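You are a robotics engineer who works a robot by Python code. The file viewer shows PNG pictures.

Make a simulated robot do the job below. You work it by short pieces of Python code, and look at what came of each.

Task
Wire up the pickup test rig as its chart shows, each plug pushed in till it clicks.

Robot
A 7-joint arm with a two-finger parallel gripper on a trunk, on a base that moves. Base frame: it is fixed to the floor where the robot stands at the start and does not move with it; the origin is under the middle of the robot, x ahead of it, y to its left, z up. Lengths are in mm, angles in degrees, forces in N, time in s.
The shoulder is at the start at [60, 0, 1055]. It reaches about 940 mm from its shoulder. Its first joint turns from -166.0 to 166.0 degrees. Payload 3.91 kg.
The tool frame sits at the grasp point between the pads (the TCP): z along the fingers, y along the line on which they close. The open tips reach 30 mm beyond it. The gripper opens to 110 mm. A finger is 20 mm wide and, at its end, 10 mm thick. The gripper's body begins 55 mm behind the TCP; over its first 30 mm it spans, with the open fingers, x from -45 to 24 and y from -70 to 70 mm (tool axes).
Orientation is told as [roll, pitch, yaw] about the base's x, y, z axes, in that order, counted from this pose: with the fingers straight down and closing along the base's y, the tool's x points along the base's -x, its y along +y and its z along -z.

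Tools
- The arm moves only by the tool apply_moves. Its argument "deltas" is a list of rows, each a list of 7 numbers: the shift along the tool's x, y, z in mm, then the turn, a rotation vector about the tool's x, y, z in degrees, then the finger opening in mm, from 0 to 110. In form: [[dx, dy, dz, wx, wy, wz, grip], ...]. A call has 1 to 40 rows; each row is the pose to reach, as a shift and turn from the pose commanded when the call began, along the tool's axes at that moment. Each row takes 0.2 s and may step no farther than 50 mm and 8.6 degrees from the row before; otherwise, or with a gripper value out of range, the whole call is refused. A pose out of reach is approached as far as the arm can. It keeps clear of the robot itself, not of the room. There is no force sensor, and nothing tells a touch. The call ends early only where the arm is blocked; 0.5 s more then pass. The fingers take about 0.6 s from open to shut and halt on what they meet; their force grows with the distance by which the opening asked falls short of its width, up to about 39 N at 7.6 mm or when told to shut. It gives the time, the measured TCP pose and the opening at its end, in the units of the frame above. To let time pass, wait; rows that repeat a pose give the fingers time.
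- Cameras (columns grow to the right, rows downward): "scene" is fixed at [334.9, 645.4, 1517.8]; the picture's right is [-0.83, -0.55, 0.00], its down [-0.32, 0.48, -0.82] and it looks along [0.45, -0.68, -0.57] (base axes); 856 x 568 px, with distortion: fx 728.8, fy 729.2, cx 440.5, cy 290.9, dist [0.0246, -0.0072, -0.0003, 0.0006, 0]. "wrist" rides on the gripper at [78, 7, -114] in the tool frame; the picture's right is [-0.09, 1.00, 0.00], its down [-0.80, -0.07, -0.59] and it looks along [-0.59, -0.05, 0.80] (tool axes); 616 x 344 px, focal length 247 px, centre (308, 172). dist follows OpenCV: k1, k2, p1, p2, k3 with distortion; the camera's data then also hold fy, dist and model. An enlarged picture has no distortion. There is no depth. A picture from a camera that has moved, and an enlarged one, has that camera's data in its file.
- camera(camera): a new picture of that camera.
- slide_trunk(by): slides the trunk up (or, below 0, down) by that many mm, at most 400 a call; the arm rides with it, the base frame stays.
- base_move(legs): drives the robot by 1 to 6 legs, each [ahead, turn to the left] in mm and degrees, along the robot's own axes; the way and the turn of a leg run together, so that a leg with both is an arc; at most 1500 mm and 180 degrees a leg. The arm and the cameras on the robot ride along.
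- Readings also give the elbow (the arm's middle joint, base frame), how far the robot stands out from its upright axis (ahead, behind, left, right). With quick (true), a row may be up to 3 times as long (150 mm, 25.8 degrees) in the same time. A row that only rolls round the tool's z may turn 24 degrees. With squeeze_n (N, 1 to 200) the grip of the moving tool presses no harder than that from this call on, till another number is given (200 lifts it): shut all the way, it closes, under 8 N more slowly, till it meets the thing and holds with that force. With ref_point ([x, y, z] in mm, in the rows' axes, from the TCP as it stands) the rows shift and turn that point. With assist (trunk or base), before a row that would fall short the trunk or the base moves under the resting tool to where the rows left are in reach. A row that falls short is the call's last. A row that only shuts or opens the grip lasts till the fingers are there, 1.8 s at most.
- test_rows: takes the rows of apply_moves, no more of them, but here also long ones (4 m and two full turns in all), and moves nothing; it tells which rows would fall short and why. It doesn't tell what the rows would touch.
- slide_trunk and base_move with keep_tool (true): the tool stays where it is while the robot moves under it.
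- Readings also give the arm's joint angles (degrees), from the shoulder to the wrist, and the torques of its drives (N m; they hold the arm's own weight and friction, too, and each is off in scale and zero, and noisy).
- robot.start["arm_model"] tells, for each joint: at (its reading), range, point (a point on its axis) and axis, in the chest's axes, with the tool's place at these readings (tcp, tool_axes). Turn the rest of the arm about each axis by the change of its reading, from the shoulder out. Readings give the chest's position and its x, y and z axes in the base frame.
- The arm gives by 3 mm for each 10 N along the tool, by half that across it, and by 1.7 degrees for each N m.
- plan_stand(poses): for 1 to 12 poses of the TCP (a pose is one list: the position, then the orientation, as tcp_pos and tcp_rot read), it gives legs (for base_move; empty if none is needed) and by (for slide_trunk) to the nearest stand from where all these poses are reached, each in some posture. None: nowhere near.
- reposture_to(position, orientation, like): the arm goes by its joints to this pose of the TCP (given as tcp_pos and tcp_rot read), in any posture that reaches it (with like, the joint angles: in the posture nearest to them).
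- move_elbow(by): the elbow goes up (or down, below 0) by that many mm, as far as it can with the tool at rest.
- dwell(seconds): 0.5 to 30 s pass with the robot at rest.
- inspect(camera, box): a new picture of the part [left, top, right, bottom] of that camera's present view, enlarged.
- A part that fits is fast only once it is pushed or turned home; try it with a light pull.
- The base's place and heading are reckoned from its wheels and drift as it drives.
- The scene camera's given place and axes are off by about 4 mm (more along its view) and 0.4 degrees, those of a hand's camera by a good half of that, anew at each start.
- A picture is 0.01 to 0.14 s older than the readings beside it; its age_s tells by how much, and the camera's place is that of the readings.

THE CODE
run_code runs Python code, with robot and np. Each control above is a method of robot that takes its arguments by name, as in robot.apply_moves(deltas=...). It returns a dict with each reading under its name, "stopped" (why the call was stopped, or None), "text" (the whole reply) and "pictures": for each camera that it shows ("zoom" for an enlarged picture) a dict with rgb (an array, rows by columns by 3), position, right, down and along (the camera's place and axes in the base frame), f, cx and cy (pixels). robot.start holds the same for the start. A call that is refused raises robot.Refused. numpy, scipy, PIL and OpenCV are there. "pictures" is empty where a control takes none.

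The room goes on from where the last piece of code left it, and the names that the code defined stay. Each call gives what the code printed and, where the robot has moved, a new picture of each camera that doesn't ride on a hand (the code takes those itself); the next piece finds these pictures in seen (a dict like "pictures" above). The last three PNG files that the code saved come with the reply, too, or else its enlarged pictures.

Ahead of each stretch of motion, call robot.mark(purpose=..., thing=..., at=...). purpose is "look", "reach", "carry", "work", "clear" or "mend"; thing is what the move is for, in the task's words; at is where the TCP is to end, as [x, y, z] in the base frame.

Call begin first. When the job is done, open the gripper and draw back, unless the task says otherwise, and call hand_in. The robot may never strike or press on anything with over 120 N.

Request:
begin()

```text
The code runs in /workdir/runs/start0.
t: 0.0
tcp_pos: [348.7, 215.1, 1214.9]
tcp_rot: [0.0, 0.0, 0.0]
opening: 109.8
joint angles: [-35.7, -4.5, 0.9, 103.4, 0.1, 81.1, 36.6]
joint torques: [-0.25, -8.24, -0.1, -8.07, 0.03, 0.07, 0.0]
elbow: [67.2, 4.8, 1434.6]
trunk travel left (down, up): [-500.0, 110.0]
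robot x, y, heading: [1.0, -1.3, 0.1]
stands out: [402.0, 250.0, 285.0, 258.0]
chest position: [0.9, -0.4, 1055.2]
chest axes: [[1.0, 0.0, 0.0], [0.0, 1.0, -0.0001], [0.0, 0.0001, 1.0]]
at 0 s; pictures: scene
```

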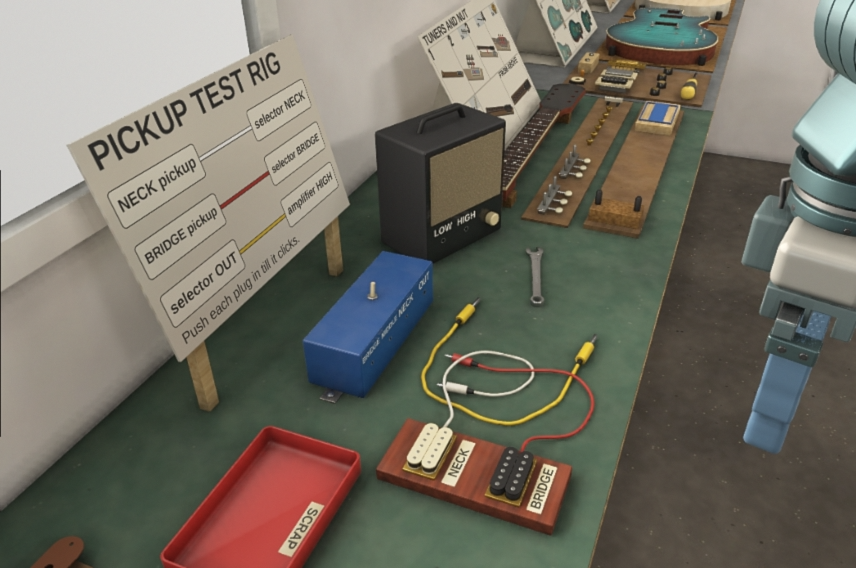

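```python
from PIL import Image
import json
print({k:v for k,v in robot.start.items() if k not in ('pictures',)})
sc=robot.start['pictures']['scene']
print({k:v for k,v in sc.items() if k!='rgb'})
w=robot.camera(camera='wrist')
print({k:v for k,v in w['pictures']['wrist'].items() if k!='rgb'})
Image.fromarray(w['pictures']['wrist']['rgb']).resize((1232,688)).save('w0.png')
z=robot.inspect(camera='scene',box=[290,230,510,410])
Image.fromarray(z['pictures']['zoom']['rgb']).save('z1.png')
print({k:v for k,v in z['pictures']['zoom'].items() if k!='rgb'}, z['pictures']['zoom']['rgb'].shape)
z=robot.inspect(camera='scene',box=[400,280,620,460])
Image.fromarray(z['pictures']['zoom']['rgb']).save('z2.png')
```

```text
{'stopped': None, 'text': 't: 0.0\ntcp_pos: [348.7, 215.1, 1214.9]\ntcp_rot: [0.0, 0.0, 0.0]\nopening: 109.8\njoint angles: [-35.7, -4.5, 0.9, 103.4, 0.1, 81.1, 36.6]\njoint torques: [-0.25, -8.24, -0.1, -8.07, 0.03, 0.07, 0.0]\nelbow: [67.2, 4.8, 1434.6]\ntrunk travel left (down, up): [-500.0, 110.0]\nrobot x, y, heading: [1.0, -1.3, 0.1]\nstands out: [402.0, 250.0, 285.0, 258.0]\nchest position: [0.9, -0.4, 1055.2]\nchest axes: [[1.0, 0.0, 0.0], [0.0, 1.0, -0.0001], [0.0, 0.0001, 1.0]]', 't': 0.0, 'tcp_pos': [348.7, 215.1, 1214.9], 'tcp_rot': [0.0, 0.0, 0.0], 'opening': 109.8, 'joint angles': [-35.7, -4.5, 0.9, 103.4, 0.1, 81.1, 36.6], 'joint torques': [-0.25, -8.24, -0.1, -8.07, 0.03, 0.07, 0.0], 'elbow': [67.2, 4.8, 1434.6], 'trunk travel left (down, up)': [-500.0, 110.0], 'robot x, y, heading': [1.0, -1.3, 0.1], 'stands out': [402.0, 250.0, 285.0, 258.0], 'chest position': [0.9, -0.4, 1055.2], 'chest axes': [[1.0, 0.0, 0.0], [0.0, 1.0, -0.0001], [0.0, 0.0001, 1.0]], 'arm_model': {'at': [-35.71, -4.55, 0.94, 103.44, 0.07, 81.11, 36.63], 'range': [[-164.0, 164.0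], [-84.0, 118.0], [-147.0, 147.0], [2.0, 147.0], [-164.0, 164.0], [-115.0, 115.0], [-172.0, 172.0]], 'point': [[60.0, -0.1, -159.9], [60.0, -0.1, 0.1], [52.7, -5.4, 113.7], [65.8, 4.7, 381.9], [159.2, 74.3, 401.9], [347.9, 214.6, 365.1], [347.9, 214.6, 295.1]], 'axis': [[0.0, 0.0001, -1.0], [-0.5836, 0.812, 0.0001], [-0.0644, -0.0464, 0.9968], [-0.5968, 0.8024, -0.0012], [0.7928, 0.5895, -0.1545], [-0.5967, 0.8025, 0.0], [0.0001, 0.0001, -1.0]], 'slides': [False, False, False, False, False, False, False], 'tcp': [347.9, 214.6, 160.1], 'tool_axes': [[-1.0, 0.0001, -0.0001], [0.0001, 1.0, 0.0001], [0.0001, 0.0001, -1.0]]}}
{'position': array([ 334.9,  645.4, 1517.8]), 'right': array([-0.8337, -0.5523,  0.    ]), 'down': array([-0.3154,  0.4761, -0.8209]), 'along': array([ 0.4534, -0.6844, -0.571 ]), 'f': 728.8, 'cx': 440.5, 'cy': 290.9, 'fy': 729.2, 'dist': array([ 0.0246, -0.0072, -0.0003,  0.0006,  0.    ]), 'model': 'radial', 'age_s': 0.062}
{'position': array([ 270.6,  222.2, 1328.4]), 'right': array([ 8.87e-02,  9.96e-01, -1.00e-04]), 'down': array([ 0.8012, -0.0713,  0.5942]), 'along': array([ 0.5917, -0.0529, -0.8043]), 'f': 246.9, 'cx': 308.0, 'cy': 172.0, 'age_s': 0.027}
{'position': array([ 334.9,  645.4, 1517.8]), 'right': array([-0.8337, -0.5523,  0.    ]), 'down': array([-0.3154,  0.4761, -0.8209]), 'along': array([ 0.4534, -0.6844, -0.571 ]), 'f': 2304.7, 'cx': 555.8, 'cy': 192.3, 'age_s': 0.062} (569, 856, 3)
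at 0 s; pictures: w0.png, z1.png, z2.png
```

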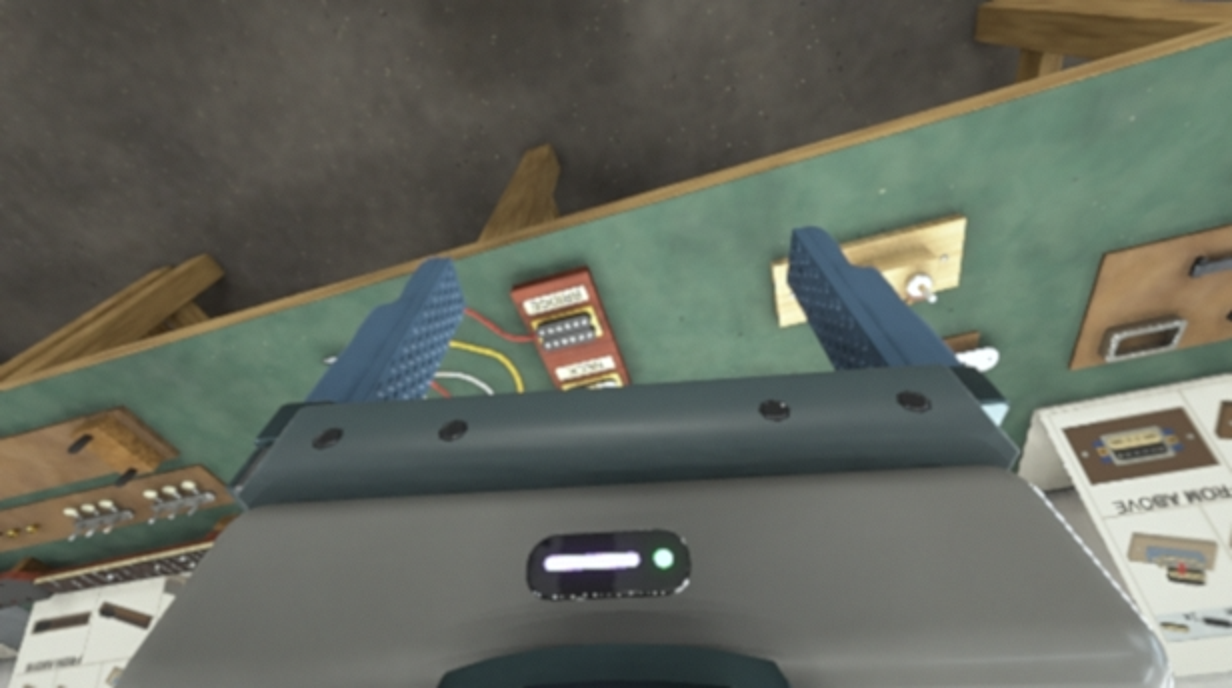

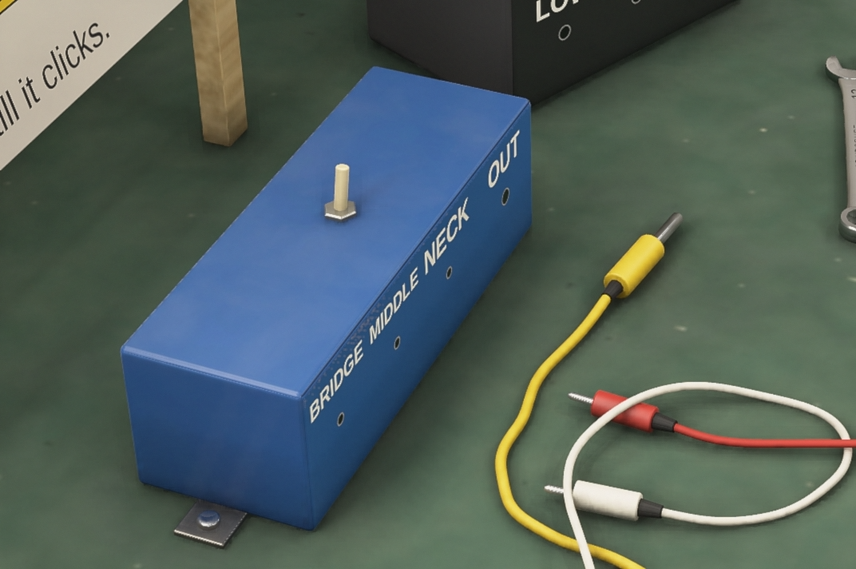

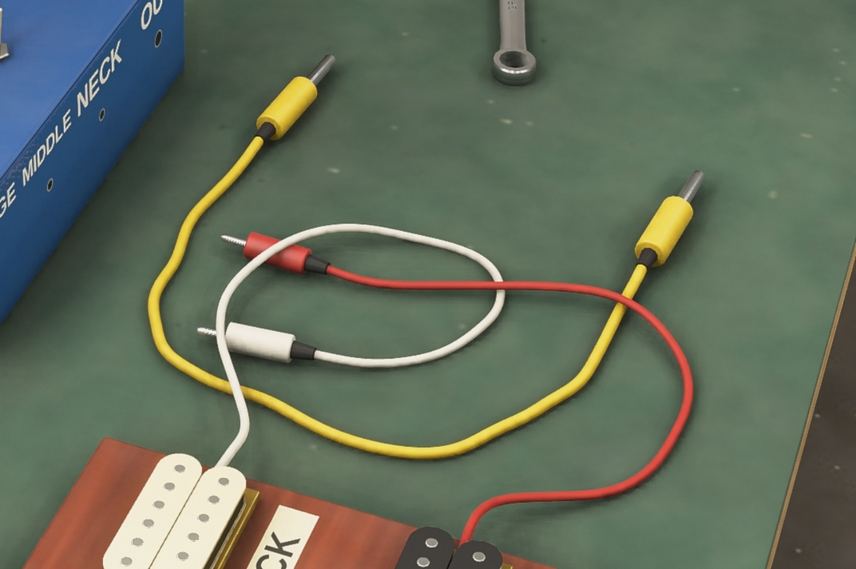

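```python
def zoom(cam,box,name):
    z=robot.inspect(camera=cam,box=box)['pictures']['zoom']
    Image.fromarray(z['rgb']).save(name)
    return z
Z={}
Z['amp']=zoom('scene',[400,180,540,275],'z1.png')
Z['chart']=zoom('scene',[50,30,400,370],'z2.png')
Z['w']=zoom('wrist',[130,100,350,220],'z3.png')
for k in Z: print(k,{a:b for a,b in Z[k].items() if a!='rgb'},Z[k]['rgb'].shape)
```

```text
amp {'position': array([ 334.9,  645.4, 1517.8]), 'right': array([-0.8337, -0.5523,  0.    ]), 'down': array([-0.3154,  0.4761, -0.8209]), 'along': array([ 0.4534, -0.6844, -0.571 ]), 'f': 4367.6, 'cx': 251.2, 'cy': 663.8, 'age_s': 0.062} (569, 856, 3)
chart {'position': array([ 334.9,  645.4, 1517.8]), 'right': array([-0.8337, -0.5523,  0.    ]), 'down': array([-0.3154,  0.4761, -0.8209]), 'along': array([ 0.4534, -0.6844, -0.571 ]), 'f': 1222.5, 'cx': 733.3, 'cy': 435.9, 'age_s': 0.062} (569, 856, 3)
w {'position': array([ 270.6,  222.2, 1328.4]), 'right': array([ 8.87e-02,  9.96e-01, -1.00e-04]), 'down': array([ 0.8012, -0.0713,  0.5942]), 'along': array([ 0.5917, -0.0529, -0.8043]), 'f': 691.3, 'cx': 498.4, 'cy': 205.6, 'age_s': 0.027} (344, 616, 3)
at 0 s; pictures: z1.png, z2.png, z3.png
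```

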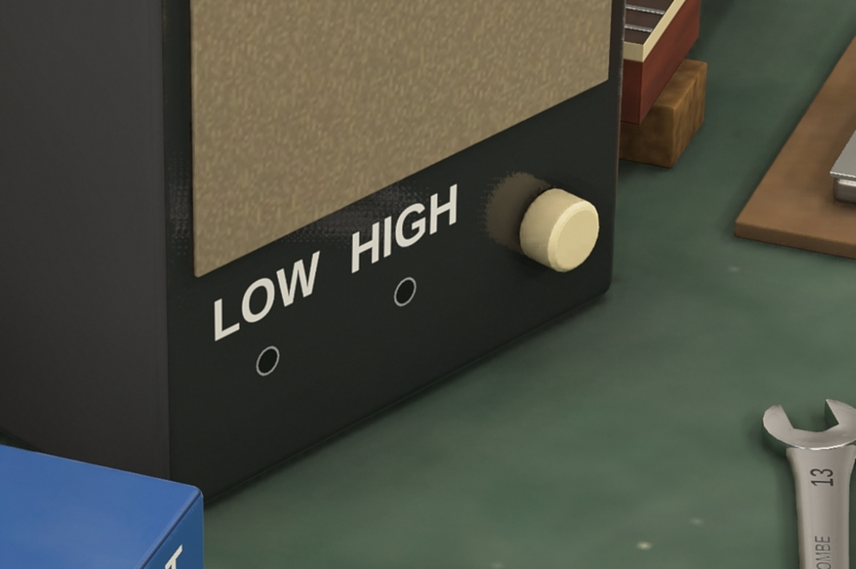

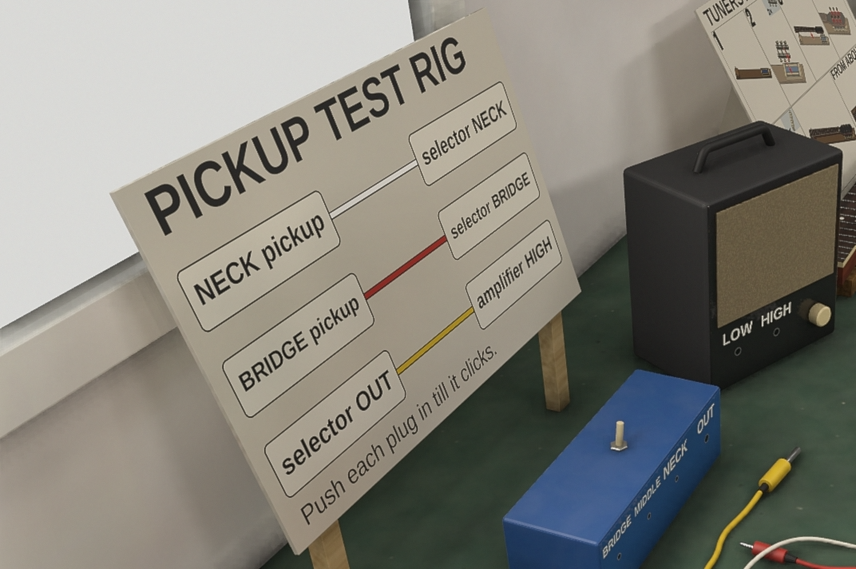

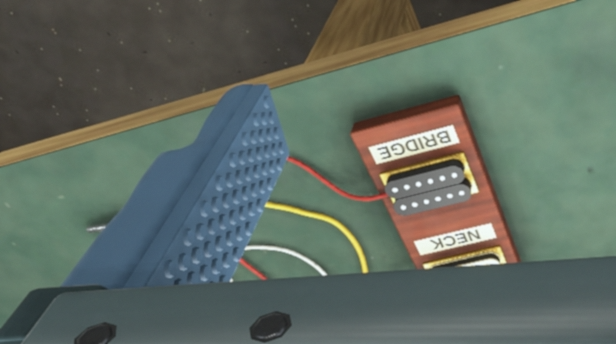

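```python
Z['sb']=zoom('scene',[450,430,590,540],'z1.png')
Z['wb']=zoom('wrist',[235,125,337,195],'z2.png')
import cv2
def ray(P,u,v):
    if 'dist' in P and P['dist'] is not None:
        K=np.array([[P['f'],0,P['cx']],[0,P['fy'],P['cy']],[0,0,1]])
        x,y=cv2.undistortPoints(np.array([[[u,v]]],float),K,np.array(P['dist']))[0,0]
    else:
        x=(u-P['cx'])/P['f'];y=(v-P['cy'])/P['f']
    d=np.array(P['along'])+x*np.array(P['right'])+y*np.array(P['down'])
    return np.array(P['position'],float),d/np.linalg.norm(d)
def onz(P,u,v,z):
    o,d=ray(P,u,v);return o+d*(z-o[2])/d[2]
def tri(obs):
    A=np.zeros((3,3));b=np.zeros(3);R=[]
    for P,u,v in obs:
        o,d=ray(P,u,v);M=np.eye(3)-np.outer(d,d);A+=M;b+=M@o;R.append((o,M))
    p=np.linalg.solve(A,b)
    return p,[round(float(np.linalg.norm(M@(p-o))),2) for o,M in R]
def proj(P,p):
    q=np.array(p,float)-P['position'];z=q@P['along'];x=q@P['right']/z;y=q@P['down']/z
    if 'dist' in P and P['dist'] is not None:
        k1,k2,p1,p2,k3=P['dist'];r2=x*x+y*y;s=1+k1*r2+k2*r2*r2
        x,y=x*s+2*p1*x*y+p2*(r2+2*x*x),y*s+p1*(r2+2*y*y)+2*p2*x*y
        return np.array([P['cx']+P['f']*x,P['cy']+P['fy']*y])
    return np.array([P['cx']+P['f']*x,P['cy']+P['f']*y])
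np.set_printoptions(precision=2,suppress=True)
Image.fromarray(Z['wb']['rgb']).resize((1232,688),Image.LANCZOS).save('z2.png')
```

```text
at 0 s; pictures: z1.png, z2.png
```

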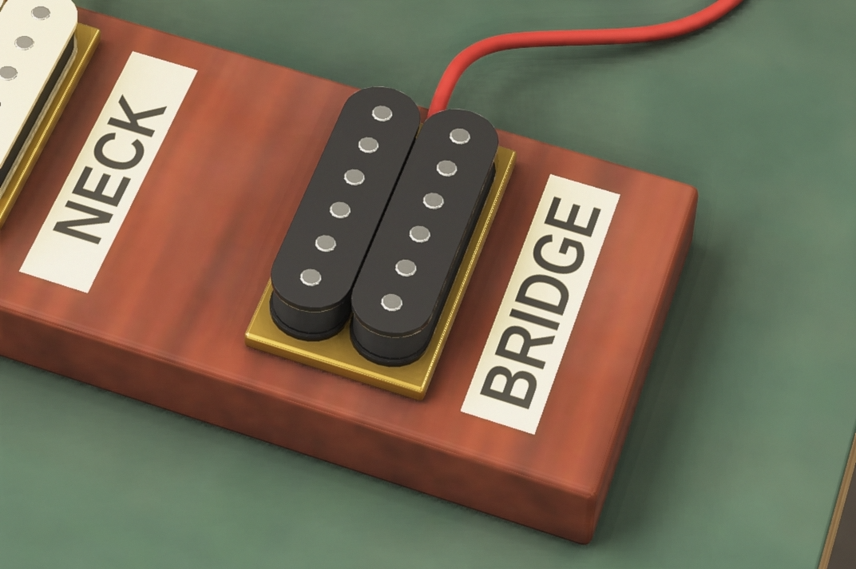

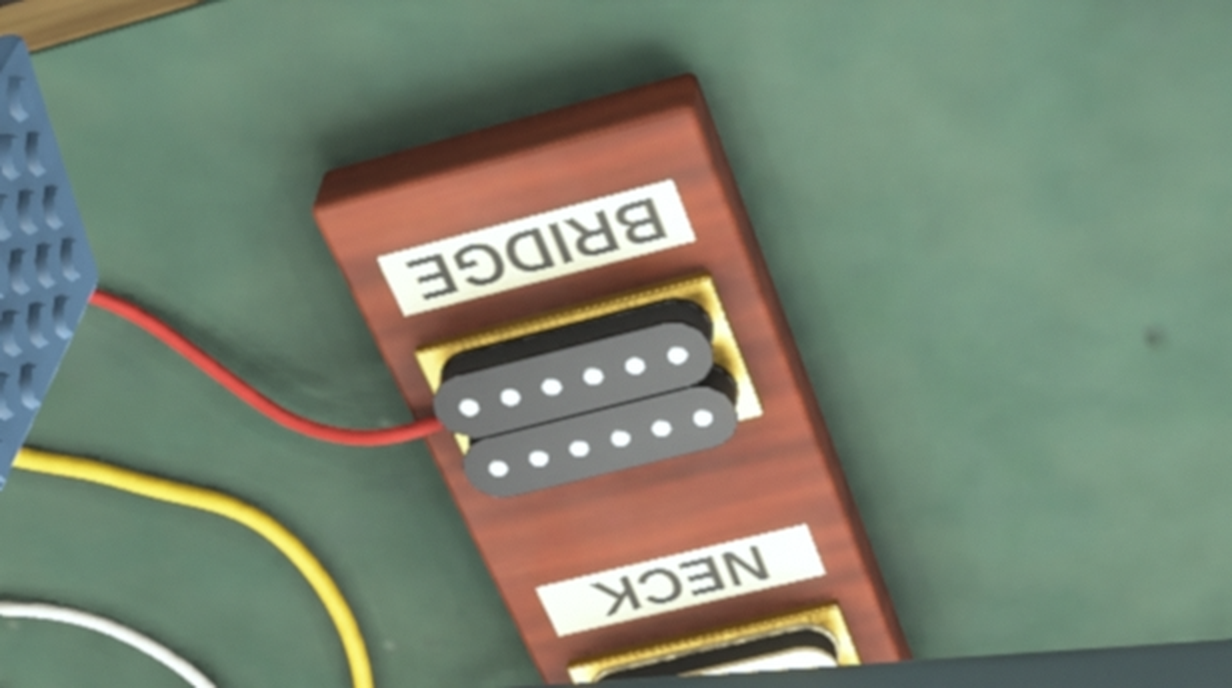

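```python
pairs={'B1':((461,410),(696,241)),'B2':((535,434),(673,180)),'B3':((620,194),(378,257)),'B4':((551,175),(405,316)),
'N1':((19,271),(825,574)),'N2':((88,292),(808,523)),'N3':((197,70),(536,588)),'N4':((133,52),(558,636)),
'p1':((391,302),(677,355)),'p6':((459,136),(469,407)),'q1':((310,277),(703,418)),'q6':((382,113),(498,468)),
'top':((593,494),(697,106)),'bot':((590,544),(694,74))}
for k,(a,b) in pairs.items():
    print(k,*tri([(Z['sb'],*a),(Z['wb'],b[0]/2-.25,b[1]/2-.25)]))
```

```text
B1 [540.28 168.45 876.87] [0.39, 0.39]
B2 [524.71 165.46 876.98] [0.44, 0.44]
B3 [537.58  99.31 878.69] [0.06, 0.06]
B4 [553.08 102.23 878.3 ] [0.21, 0.21]
N1 [637.45 187.51 874.89] [0.14, 0.14]
N2 [621.32 184.86 875.67] [0.4, 0.4]
N3 [634.76 117.74 876.41] [0.47, 0.47]
N4 [650.22 120.7  876.15] [0.26, 0.26]
p1 [560.9  162.28 890.35] [0.03, 0.03]
p6 [570.01 114.97 891.56] [0.23, 0.23]
q1 [578.31 165.82 890.18] [0.07, 0.07]
q6 [587.25 118.42 891.49] [0.31, 0.31]
top [507.77 172.61 877.22] [0.17, 0.17]
bot [507.95 171.39 860.72] [0.94, 0.94]
at 0 s; pictures: none, as the robot has not moved
```

```python
Z['s1']=zoom('scene',[330,310,470,405],'z1.png')
Z['s2']=zoom('scene',[370,250,510,345],'z2.png')
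Z['s3']=zoom('scene',[415,325,557,420],'z3.png')
```

```text
at 0 s; pictures: z1.png, z2.png, z3.png
```

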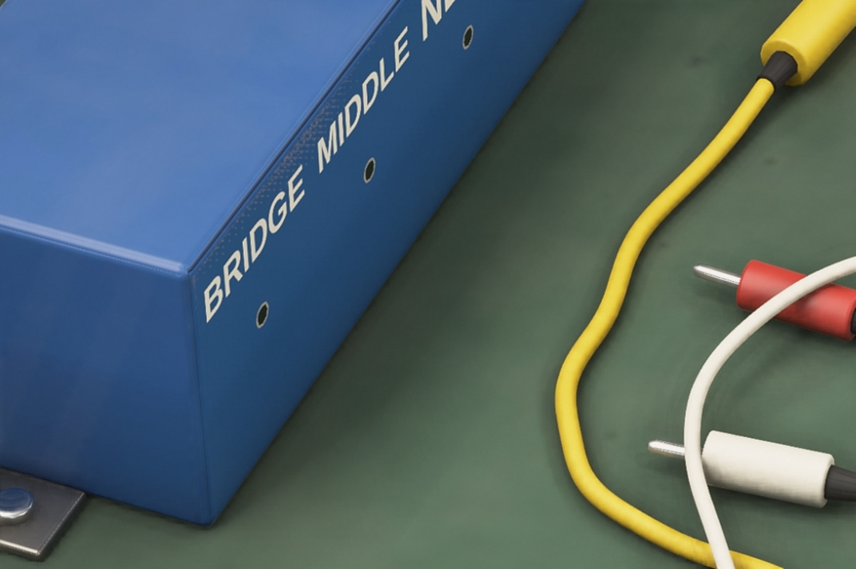

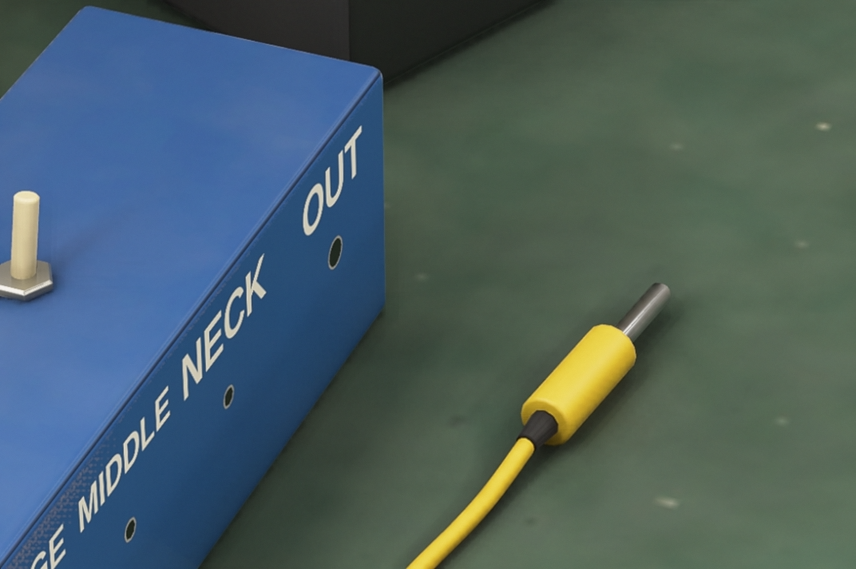

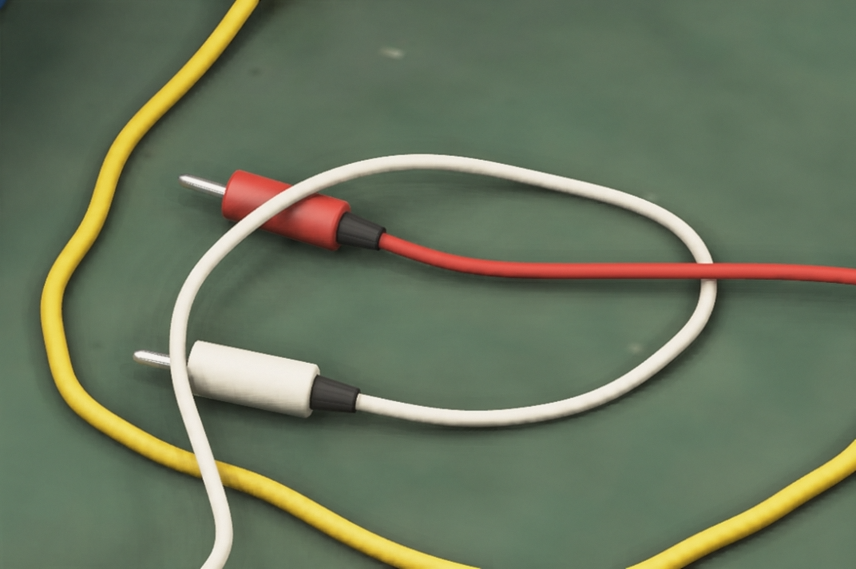

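```python
T=859.0
def show(n,p): print(n,np.round(p,1))
A=onz(Z['s1'],208,527,T);B=onz(Z['s2'],385,310,T);show('selA',A);show('selB',B)
u=(B-A)/np.linalg.norm(B-A);print(np.linalg.norm(B-A),u,np.degrees(np.arctan2(u[1],u[0])))
def onplane(P,u,v,p0,n):
    o,d=ray(P,u,v);return o+d*((p0-o)@n)/(d@n)
nS=np.array([-u[1],u[0],0]);print(nS)
for n,P,uv in [('BR','s1',(262.5,314)),('MID','s1',(369.5,170)),('NECK','s1',(467.5,37)),('NECK','s2',(228.5,397)),('OUT','s2',(335,252)),('topA','s1',(188,270)),('topB','s2',(381,69))]:
    show(n,onplane(Z[P],*uv,A,nS))
A2=onz(Z['amp'],205,506,T);B2=onz(Z['amp'],610,293,T);show('ampA',A2);show('ampB',B2)
u2=(B2-A2)/np.linalg.norm(B2-A2);nA=np.array([-u2[1],u2[0],0]);print(nA,np.degrees(np.arctan2(nA[1],nA[0])))
for n,uv in [('LOW',(267.5,360.5)),('HIGH',(405,291.5)),('gr1',(197,277)),('gr2',(608,79))]:
    show(n,onplane(Z['amp'],*uv,A2,nA))
for n,P,uv,h in [('wtip','s3',(134,356),6),('wfront','s3',(194,368),6),('wback','s3',(312,390),6),('wboot','s3',(358,401),6),
 ('rtip','s3',(179,179),6),('rfront','s3',(230,194),6),('rback','s3',(342,226),6),('rboot','s3',(382,238),6),
 ('y1tip','s2',(662,289),7),('y1front','s2',(615,343),7),('y1back','s2',(545,422),7),('y1boot','s2',(527,441),7)]:
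    show(n,onz(Z[P],*uv,T+h))
Z['s4']=zoom('scene',[530,320,672,415],'z1.png')
# top-down rectified map
def rect(P,x0,x1,y0,y1,z,s=2.0):
    xs=np.arange(x1,x0,-1/s);ys=np.arange(y1,y0,-1/s)
    X,Y=np.meshgrid(xs,ys,indexing='ij')
    q=np.stack([X,Y,np.full_like(X,z)],-1)-P['position']
    zz=q@P['along'];x=q@P['right']/zz;y=q@P['down']/zz
    if 'dist' in P:
        k1,k2,p1,p2,k3=P['dist'];r2=x*x+y*y;ss=1+k1*r2+k2*r2*r2
        x,y=x*ss+2*p1*x*y+p2*(r2+2*x*x),y*ss+p1*(r2+2*y*y)+2*p2*x*y
    U=P['cx']+P['f']*x;V=P['cy']+P.get('fy',P['f'])*y
    im=cv2.remap(np.ascontiguousarray(P['rgb']),U.astype('f4'),V.astype('f4'),cv2.INTER_CUBIC)
    for xx in range(int(np.ceil(x0/50)*50),int(x1),50):
        r=int((x1-xx)*s);cv2.line(im,(0,r),(im.shape[1],r),(150,150,150),1);cv2.putText(im,str(xx),(2,r-2),0,.45,(255,255,255),1)
    for yy in range(int(np.ceil(y0/50)*50),int(y1),50):
        c=int((y1-yy)*s);cv2.line(im,(c,0),(c,im.shape[0]),(150,150,150),1);cv2.putText(im,str(yy),(c+2,12),0,.45,(255,255,255),1)
    return im
Z['all']=robot.inspect(camera='scene',box=[270,200,680,540])['pictures']['zoom']
Image.fromarray(rect(Z['all'],450,950,-400,220,T+4,2)).save('map.png')
```

```text
selA [806.8 115.7 859. ]
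selB [ 851.5 -113.   859. ]
233.05284612091748 [ 0.19 -0.98  0.  ] -78.92134474708682
[0.98 0.19 0.  ]
BR [812.6  85.7 895.7]
MID [823.   32.8 896.1]
NECK [833.3 -19.8 896.9]
NECK [833.3 -20.  896.5]
OUT [845.5 -82.3 897.5]
topA [806.9 115.3 931.4]
topB [ 851.3 -111.6  933.7]
ampA [ 911.3 -201.3  859. ]
ampB [ 875.9 -366.8  859. ]
[ 0.98 -0.21  0.  ] -12.062260066209975
LOW [ 906.2 -225.1  895.9]
HIGH [ 894.7 -278.8  895.8]
gr1 [ 911.8 -199.   933.2]
gr2 [ 877.2 -360.8  932.9]
wtip [737.4  46.4 865. ]
wfront [724.3  42.4 865. ]
wback [698.8  34.  865. ]
wboot [688.6  31.5 865. ]
rtip [762.5  -9.9 865. ]
rfront [749.7 -11.9 865. ]
rback [722.2 -16.6 865. ]
rboot [712.4 -18.  865. ]
y1tip [ 791.7 -152.   866. ]
y1front [ 789.5 -125.2  866. ]
y1back [786.5 -87.4 866. ]
y1boot [786.1 -78.4 866. ]
at 0 s; pictures: z1.png, map.png
```

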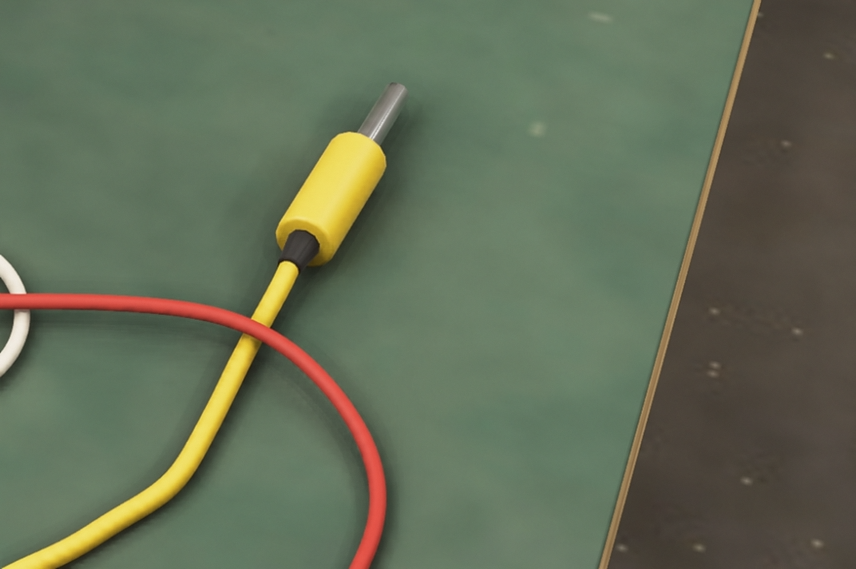

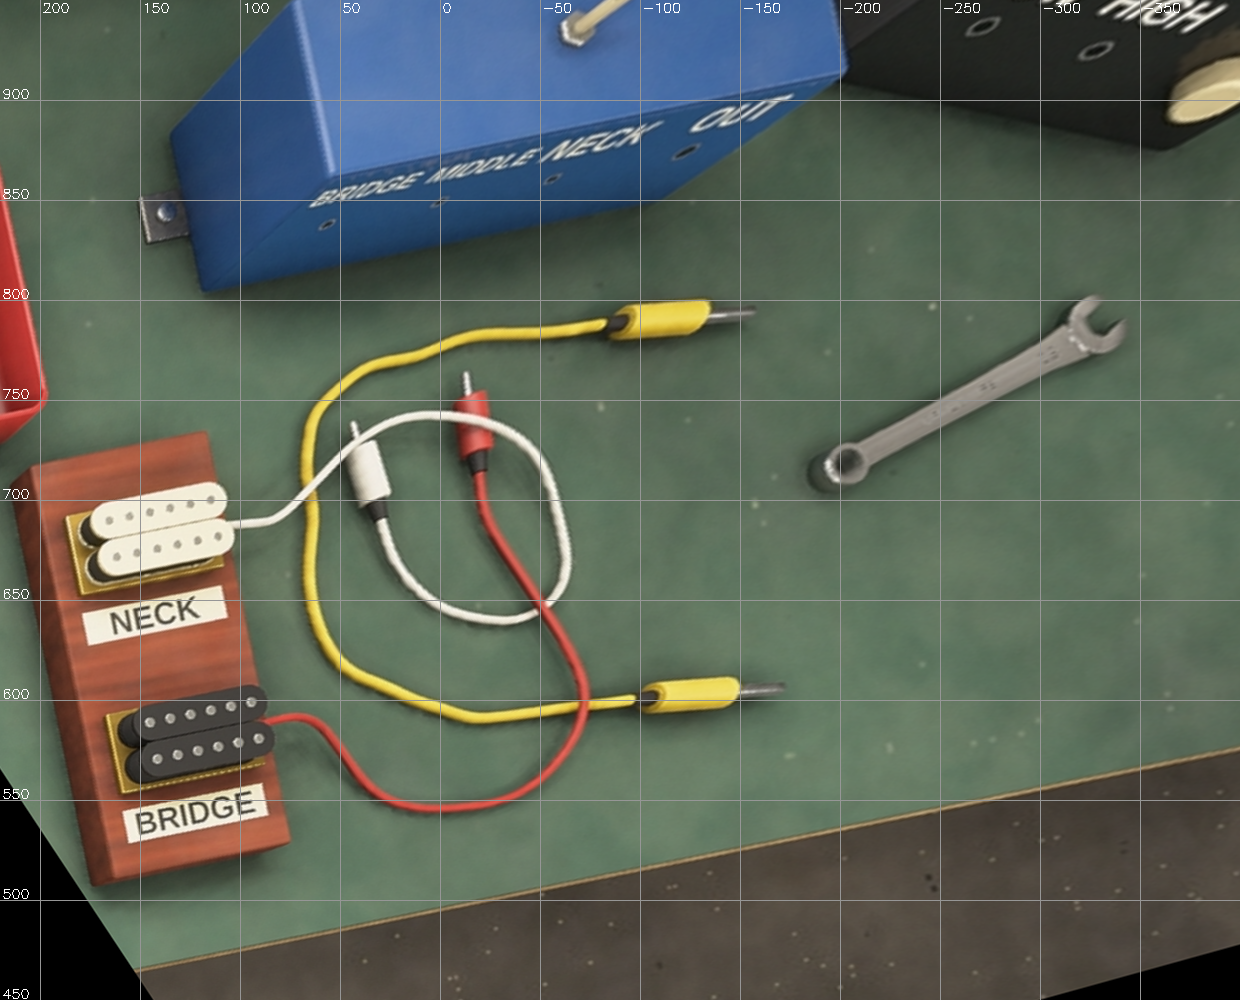

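```python
Z['f']=zoom('scene',[700,340,856,470],'z1.png')
Z['g']=zoom('scene',[640,100,856,470],'z2.png')
Z['fw']=zoom('wrist',[360,100,500,200],'z3.png')
Zs=robot.inspect(camera='scene',box=[330,250,470,345])['pictures']['zoom']
print(onz(sc,373,297,933))
p=onz(sc,373,297,933)
for h in (955,960,965,970):print(h,proj(sc,[p[0],p[1],h]))
from scipy.spatial.transform import Rotation as Rot
R0=np.diag([-1.,1,-1])
def Rof(rpy): return Rot.from_euler('xyz',rpy,degrees=True).as_matrix()@R0
def rpyof(R): return Rot.from_matrix(R@R0.T).as_euler('xyz',degrees=True)
print(Rof([0,-30,11]))
poses=[[725,-16,886,0,-10,10],[795,82,921,0,-10,11],[815,-23,921,0,-10,11],[788,-100,886,0,-30,-85],[815,-88,918,0,-30,11],[603,-115,886,0,-30,-85],[862,-272,918,0,-30,-12]]
print(robot.plan_stand(poses=poses))
```

```text
[869.21   8.59 933.  ]
955 [372.14 283.82]
960 [371.95 280.79]
965 [371.75 277.75]
970 [371.55 274.69]
[[-0.85 -0.19  0.49]
 [-0.17  0.98  0.1 ]
 [-0.5   0.   -0.87]]
{'stopped': None, 'text': 'legs: [[0.0, -26.6], [167.7, 0.0], [0.0, 26.6]]\nby: 0.0', 'legs': [[0.0, -26.6], [167.7, 0.0], [0.0, 26.6]], 'by': 0.0, 'pictures': {}}
at 0 s; pictures: scene, z1.png, z2.png, z3.png
```

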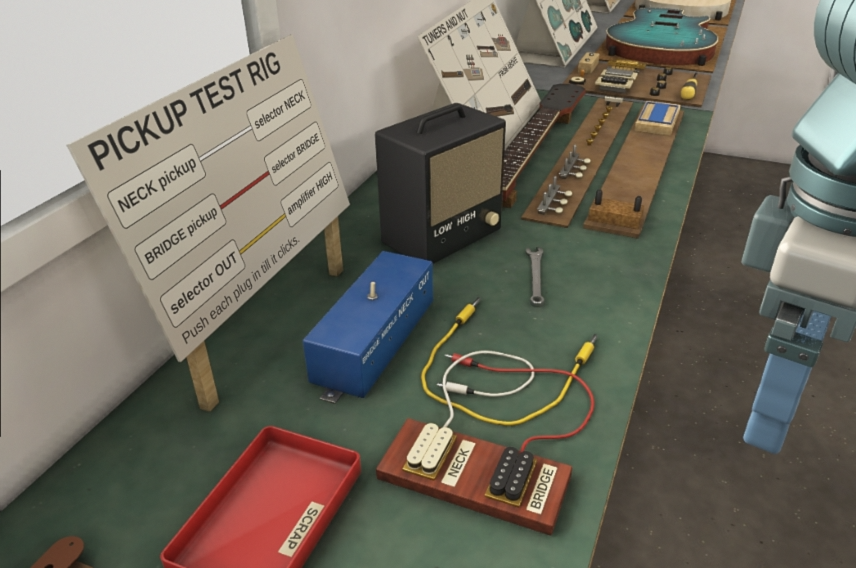

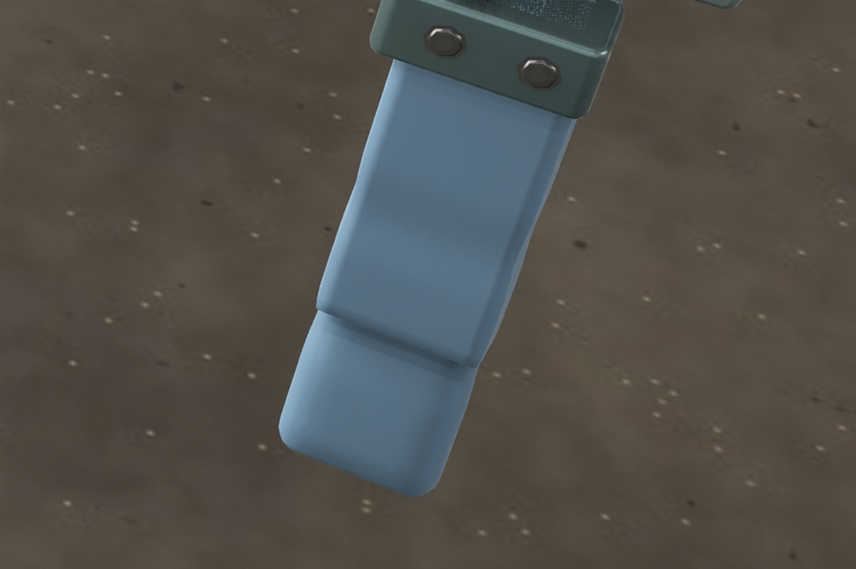

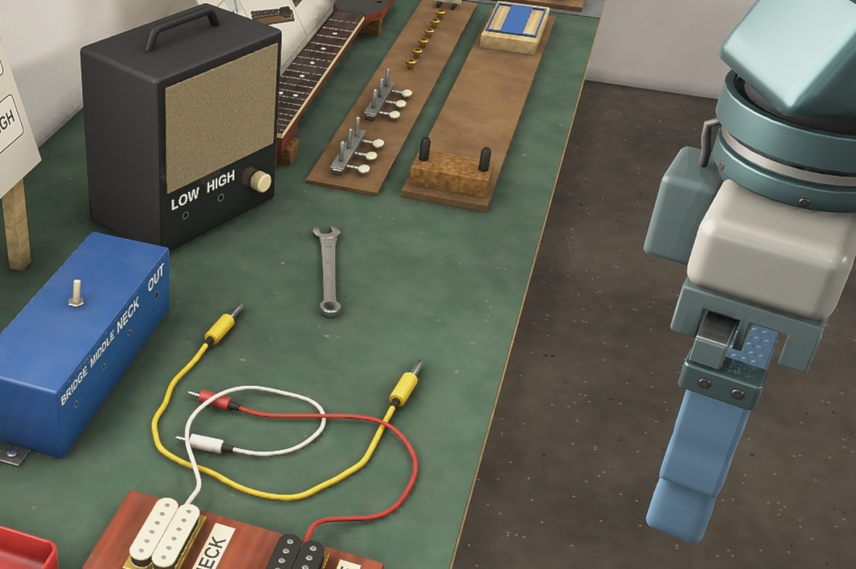

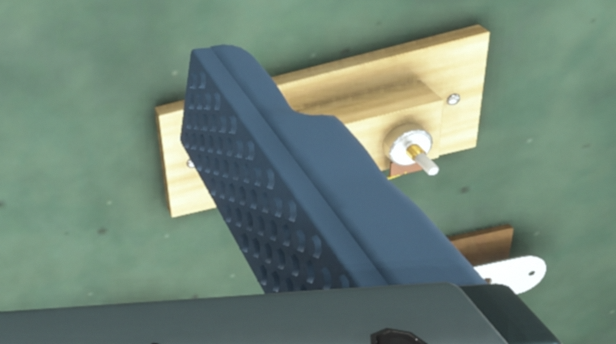

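```python
from scipy.spatial.transform import Slerp
from scipy.interpolate import PchipInterpolator, CubicSpline
class S: pass
def sync(r):
    S.p=np.array(r['tcp_pos'],float);S.R=Rof(r['tcp_rot']);S.r=r
def brief(r):
    print({k:r.get(k) for k in ('t','tcp_pos','tcp_rot','opening','joint angles','joint torques','stopped')})
def mkrows(wps,speed=35.,rs=6.5,minrows=2,ease=True):
    # wps: list of (pos,R,grip); smooth path through them
    P=[S.p]+[np.array(w[0],float) for w in wps];Rs=[S.R]+[w[1] for w in wps];G=[S.g]+[w[2] for w in wps]
    sp=[ (w[3] if len(w)>3 else speed) for w in wps]
    V=[Rot.from_matrix(S.R.T@R).as_rotvec(degrees=True) for R in Rs]
    t=[0]
    for i in range(1,len(P)):
        t.append(t[-1]+max(np.linalg.norm(P[i]-P[i-1])/sp[i-1],np.linalg.norm(V[i]-V[i-1])/rs,0.5))
    f=PchipInterpolator(t,np.c_[np.array(P),np.array(V),np.array(G)])
    n=max(minrows,int(np.ceil(t[-1]))+(1 if ease else 0))
    while True:
        tt=np.arange(1,n+1)/n
        if ease and n>=4:
            a=min(1.5/n,.4);v=1/(1-a)
            s=np.where(tt<a,v*tt**2/(2*a),np.where(tt>1-a,1-v*(1-tt)**2/(2*a),v*(tt-a/2)))
        else: s=tt
        X=f(s*t[-1])
        rows=np.c_[(X[:,:3]-S.p)@S.R,X[:,3:6],np.clip(X[:,6],0,110)]
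        d=np.diff(np.r_[np.zeros((1,6)),rows[:,:6]],axis=0)
        if np.linalg.norm(d[:,:3],axis=1).max()<48 and np.linalg.norm(d[:,3:],axis=1).max()<8.3: break
        n+=1
    return rows
def go(wps,test=False,**kw):
    ak={k:kw.pop(k) for k in ('squeeze_n',) if k in kw}
    rows=mkrows(wps,**kw)
    if test:
        print(len(rows),robot.test_rows(deltas=rows.tolist())['text']);return
    r=robot.apply_moves(deltas=np.round(rows,3).tolist(),**ak)
    S.p=np.array(wps[-1][0],float);S.R=wps[-1][1];S.g=wps[-1][2];S.r=r
    brief(r);print(len(rows),'rows; meas-cmd',np.array(r['tcp_pos'])-S.p,Rot.from_matrix(Rof(r['tcp_rot'])@S.R.T).as_rotvec(degrees=True))
    if r['stopped']: print(r['text'])
    return r
def wpic(name=None):
    P=robot.camera(camera='wrist')['pictures']['wrist']
    if name: Image.fromarray(P['rgb']).resize((1232,688),Image.LANCZOS).save(name)
    return P
robot.mark(purpose='reach',thing='red plug of the BRIDGE pickup',at=[695,-21,965])
r=robot.base_move(legs=[[120,0]]);print(r['text']);sync(r);S.g=110
Rr=Rof([0,-10,9.5])
wp=[([690,-22,965],Rr,24)]
go(wp,test=True)
```

```text
t: 1.5
tcp_pos: [468.6, 216.6, 1214.6]
tcp_rot: [0.0, 0.0, 0.1]
opening: 109.8
joint angles: [-35.7, -4.5, 0.9, 103.4, 0.1, 81.1, 36.6]
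joint torques: [-0.41, -8.39, -0.08, -7.83, 0.09, 0.08, -0.06]
elbow: [184.7, 3.9, 1437.6]
trunk travel left (down, up): [-500.0, 110.0]
robot x, y, heading: [119.9, 1.2, 0.3]
stands out: [403.0, 250.0, 285.0, 258.0]
chest position: [121.5, 0.3, 1055.2]
chest axes: [[1.0, 0.0017, -0.0006], [-0.0017, 1.0, -0.0001], [0.0006, 0.0001, 1.0]]
13 every row is in reach
at 1 s; pictures: scene
```

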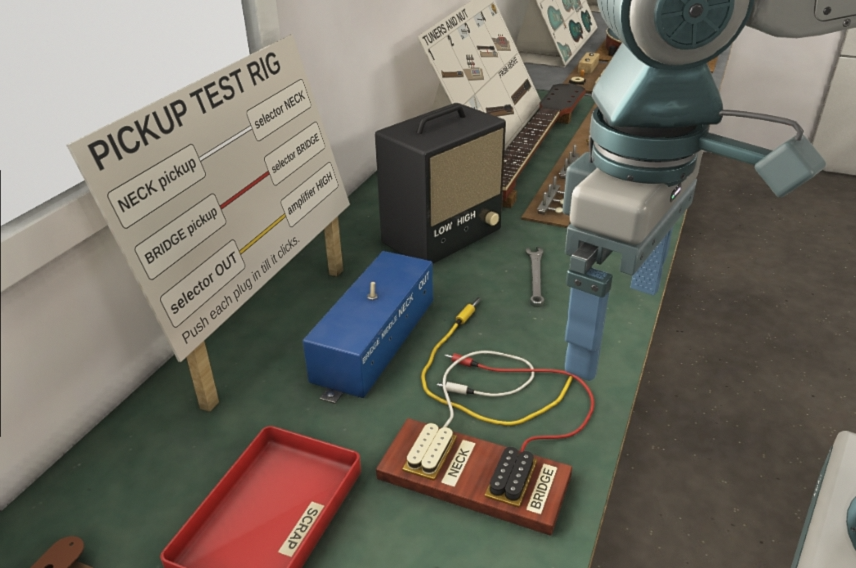

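```python
Z['gr1']=zoom('scene',[540,160,856,400],'a.png'); Z['w1']=wpic(); r1=r
r=go(wp)
Z['w2']=wpic('z1.png')
def zat(cam,p,half,name=None,P=None):
    if cam=='scene': uv=proj(sc,p);W,H=856,568
    else: uv=proj(P or wpic(),p);W,H=616,344
    hw=half;hh=half*H/W
    l=int(np.clip(uv[0]-hw,0,W-2*hw));t=int(np.clip(uv[1]-hh,0,H-2*hh))
    z=robot.inspect(camera=cam,box=[l,t,int(l+2*hw),int(t+2*hh)])['pictures']['zoom']
    if name:
        im=Image.fromarray(z['rgb'])
        if cam=='wrist': im=im.resize((1232,688),Image.LANCZOS)
        im.save(name)
    return z
def w2(u,v): return (u+.5)/2-.5,(v+.5)/2-.5
Z['w2z']=zat('wrist',[730,5,865],80,'z2.png')
```

```text
{'t': 4.5, 'tcp_pos': [689.5, -22.7, 964.7], 'tcp_rot': [0.0, -9.7, 9.3], 'opening': 24.0, 'joint angles': [-5.4, 25.6, -11.2, 108.4, 11.8, 37.3, -22.4], 'joint torques': [-0.29, -16.76, -1.18, -6.71, 0.06, -0.2, 0.03], 'stopped': None}
13 rows; meas-cmd [-0.5 -0.7 -0.3] [-0.05  0.3  -0.2 ]
at 4 s; pictures: scene, a.png, z1.png, z2.png
```

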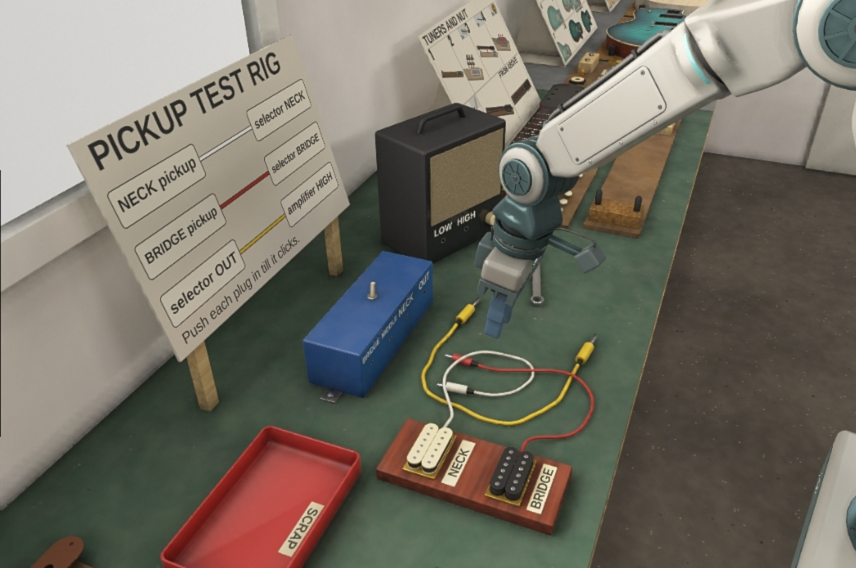

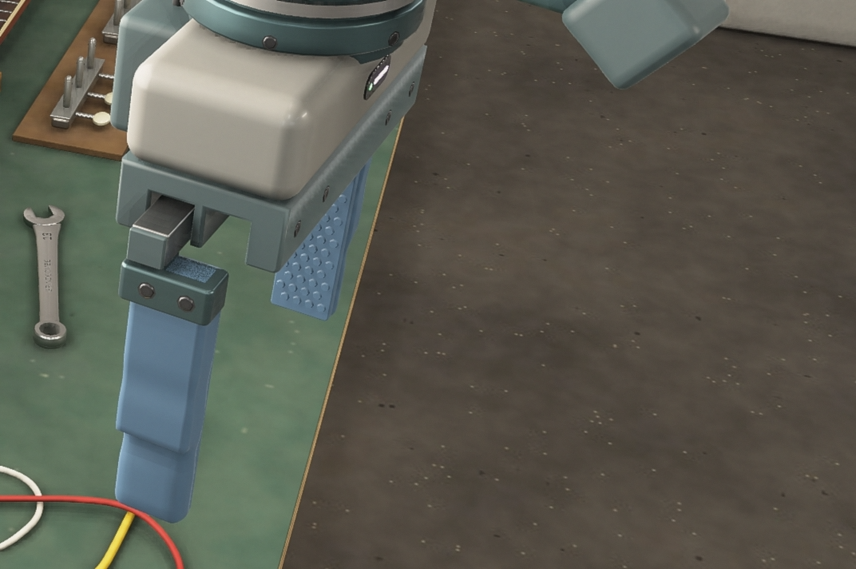

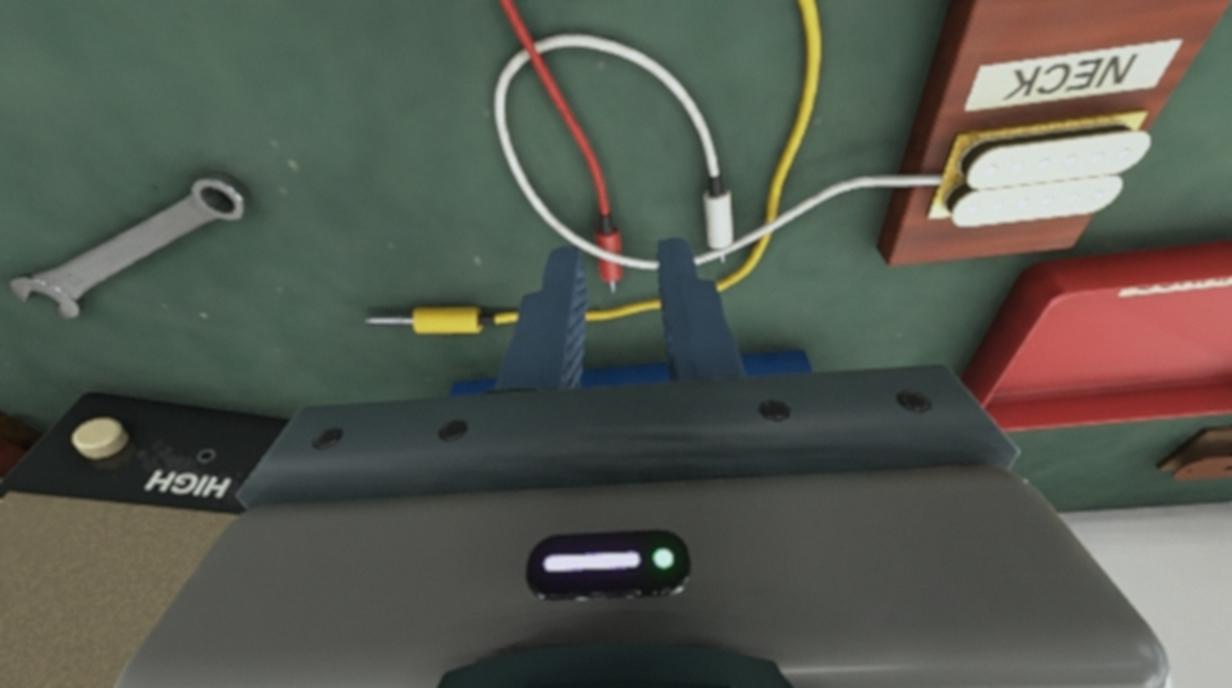

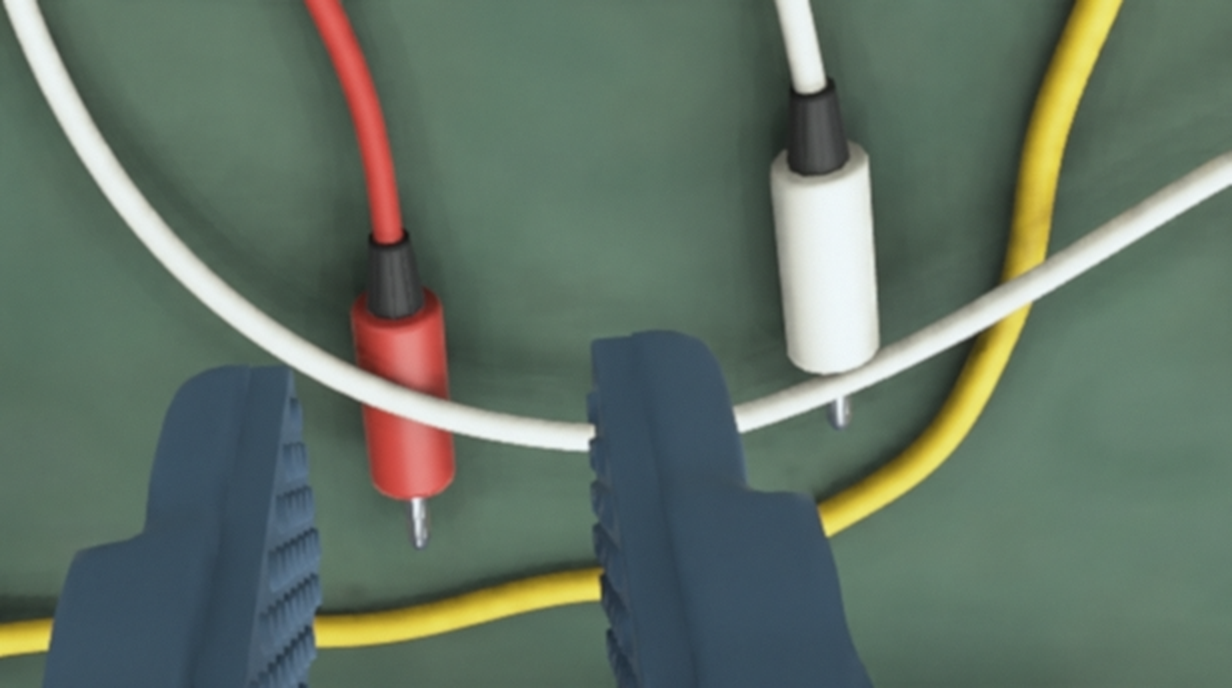

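```python
r2=r
def pose(r): return np.array(r['tcp_pos'],float),Rof(r['tcp_rot'])
p,R=pose(r2)
for t in ([10,12,30],[10,-12,30],[-10,12,30],[-10,-12,30]):
    print(t,proj(Z['w2z'],p+R@t)*2+.5)
Z['f2']=zat('scene',p+R@[0,0,10],70,'z1.png')
for t in ([10,12,30],[10,-12,30],[-10,12,30],[-10,-12,30],[10,22,30],[-10,22,30]):
    print(t,proj(Z['f2'],p+R@t))
p1_,R1_=pose(r1)
for t in ([10,-54.9,30],[-10,-54.9,30],[10,64.9,30],[-10,64.9,30]):
    print(t,proj(Z['gr1'],p1_+R1_@t))
print(Z['w2']['position'],(Z['w2']['position']-p)@R,Z['w2']['along']@R,Z['w2']['right']@R)
Z['w2n']=zat('wrist',[660,140,885],75,'z2.png')
Z['sn']=zat('scene',[680,140,885],70,'z3.png')
```

```text
[10, 12, 30] [574.71 334.74]
[10, -12, 30] [283.55 358.36]
[-10, 12, 30] [584.34 545.31]
[-10, -12, 30] [313.61 565.72]
[10, 12, 30] [433.84 407.5 ]
[10, -12, 30] [473.17 344.31]
[-10, 12, 30] [347.35 371.33]
[-10, -12, 30] [388.1  309.12]
[10, 22, 30] [417.01 434.55]
[-10, 22, 30] [329.92 397.95]
[10, -54.9, 30] [311.98 322.53]
[-10, -54.9, 30] [255.17 303.77]
[10, 64.9, 30] [162.91 524.03]
[-10, 64.9, 30] [ 99.52 498.61]
[ 594.8  -32.1 1064.8] [  76.75    6.03 -114.67] [-0.59 -0.05  0.8 ] [-0.09  1.   -0.  ]
at 4 s; pictures: z1.png, z2.png, z3.png
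```

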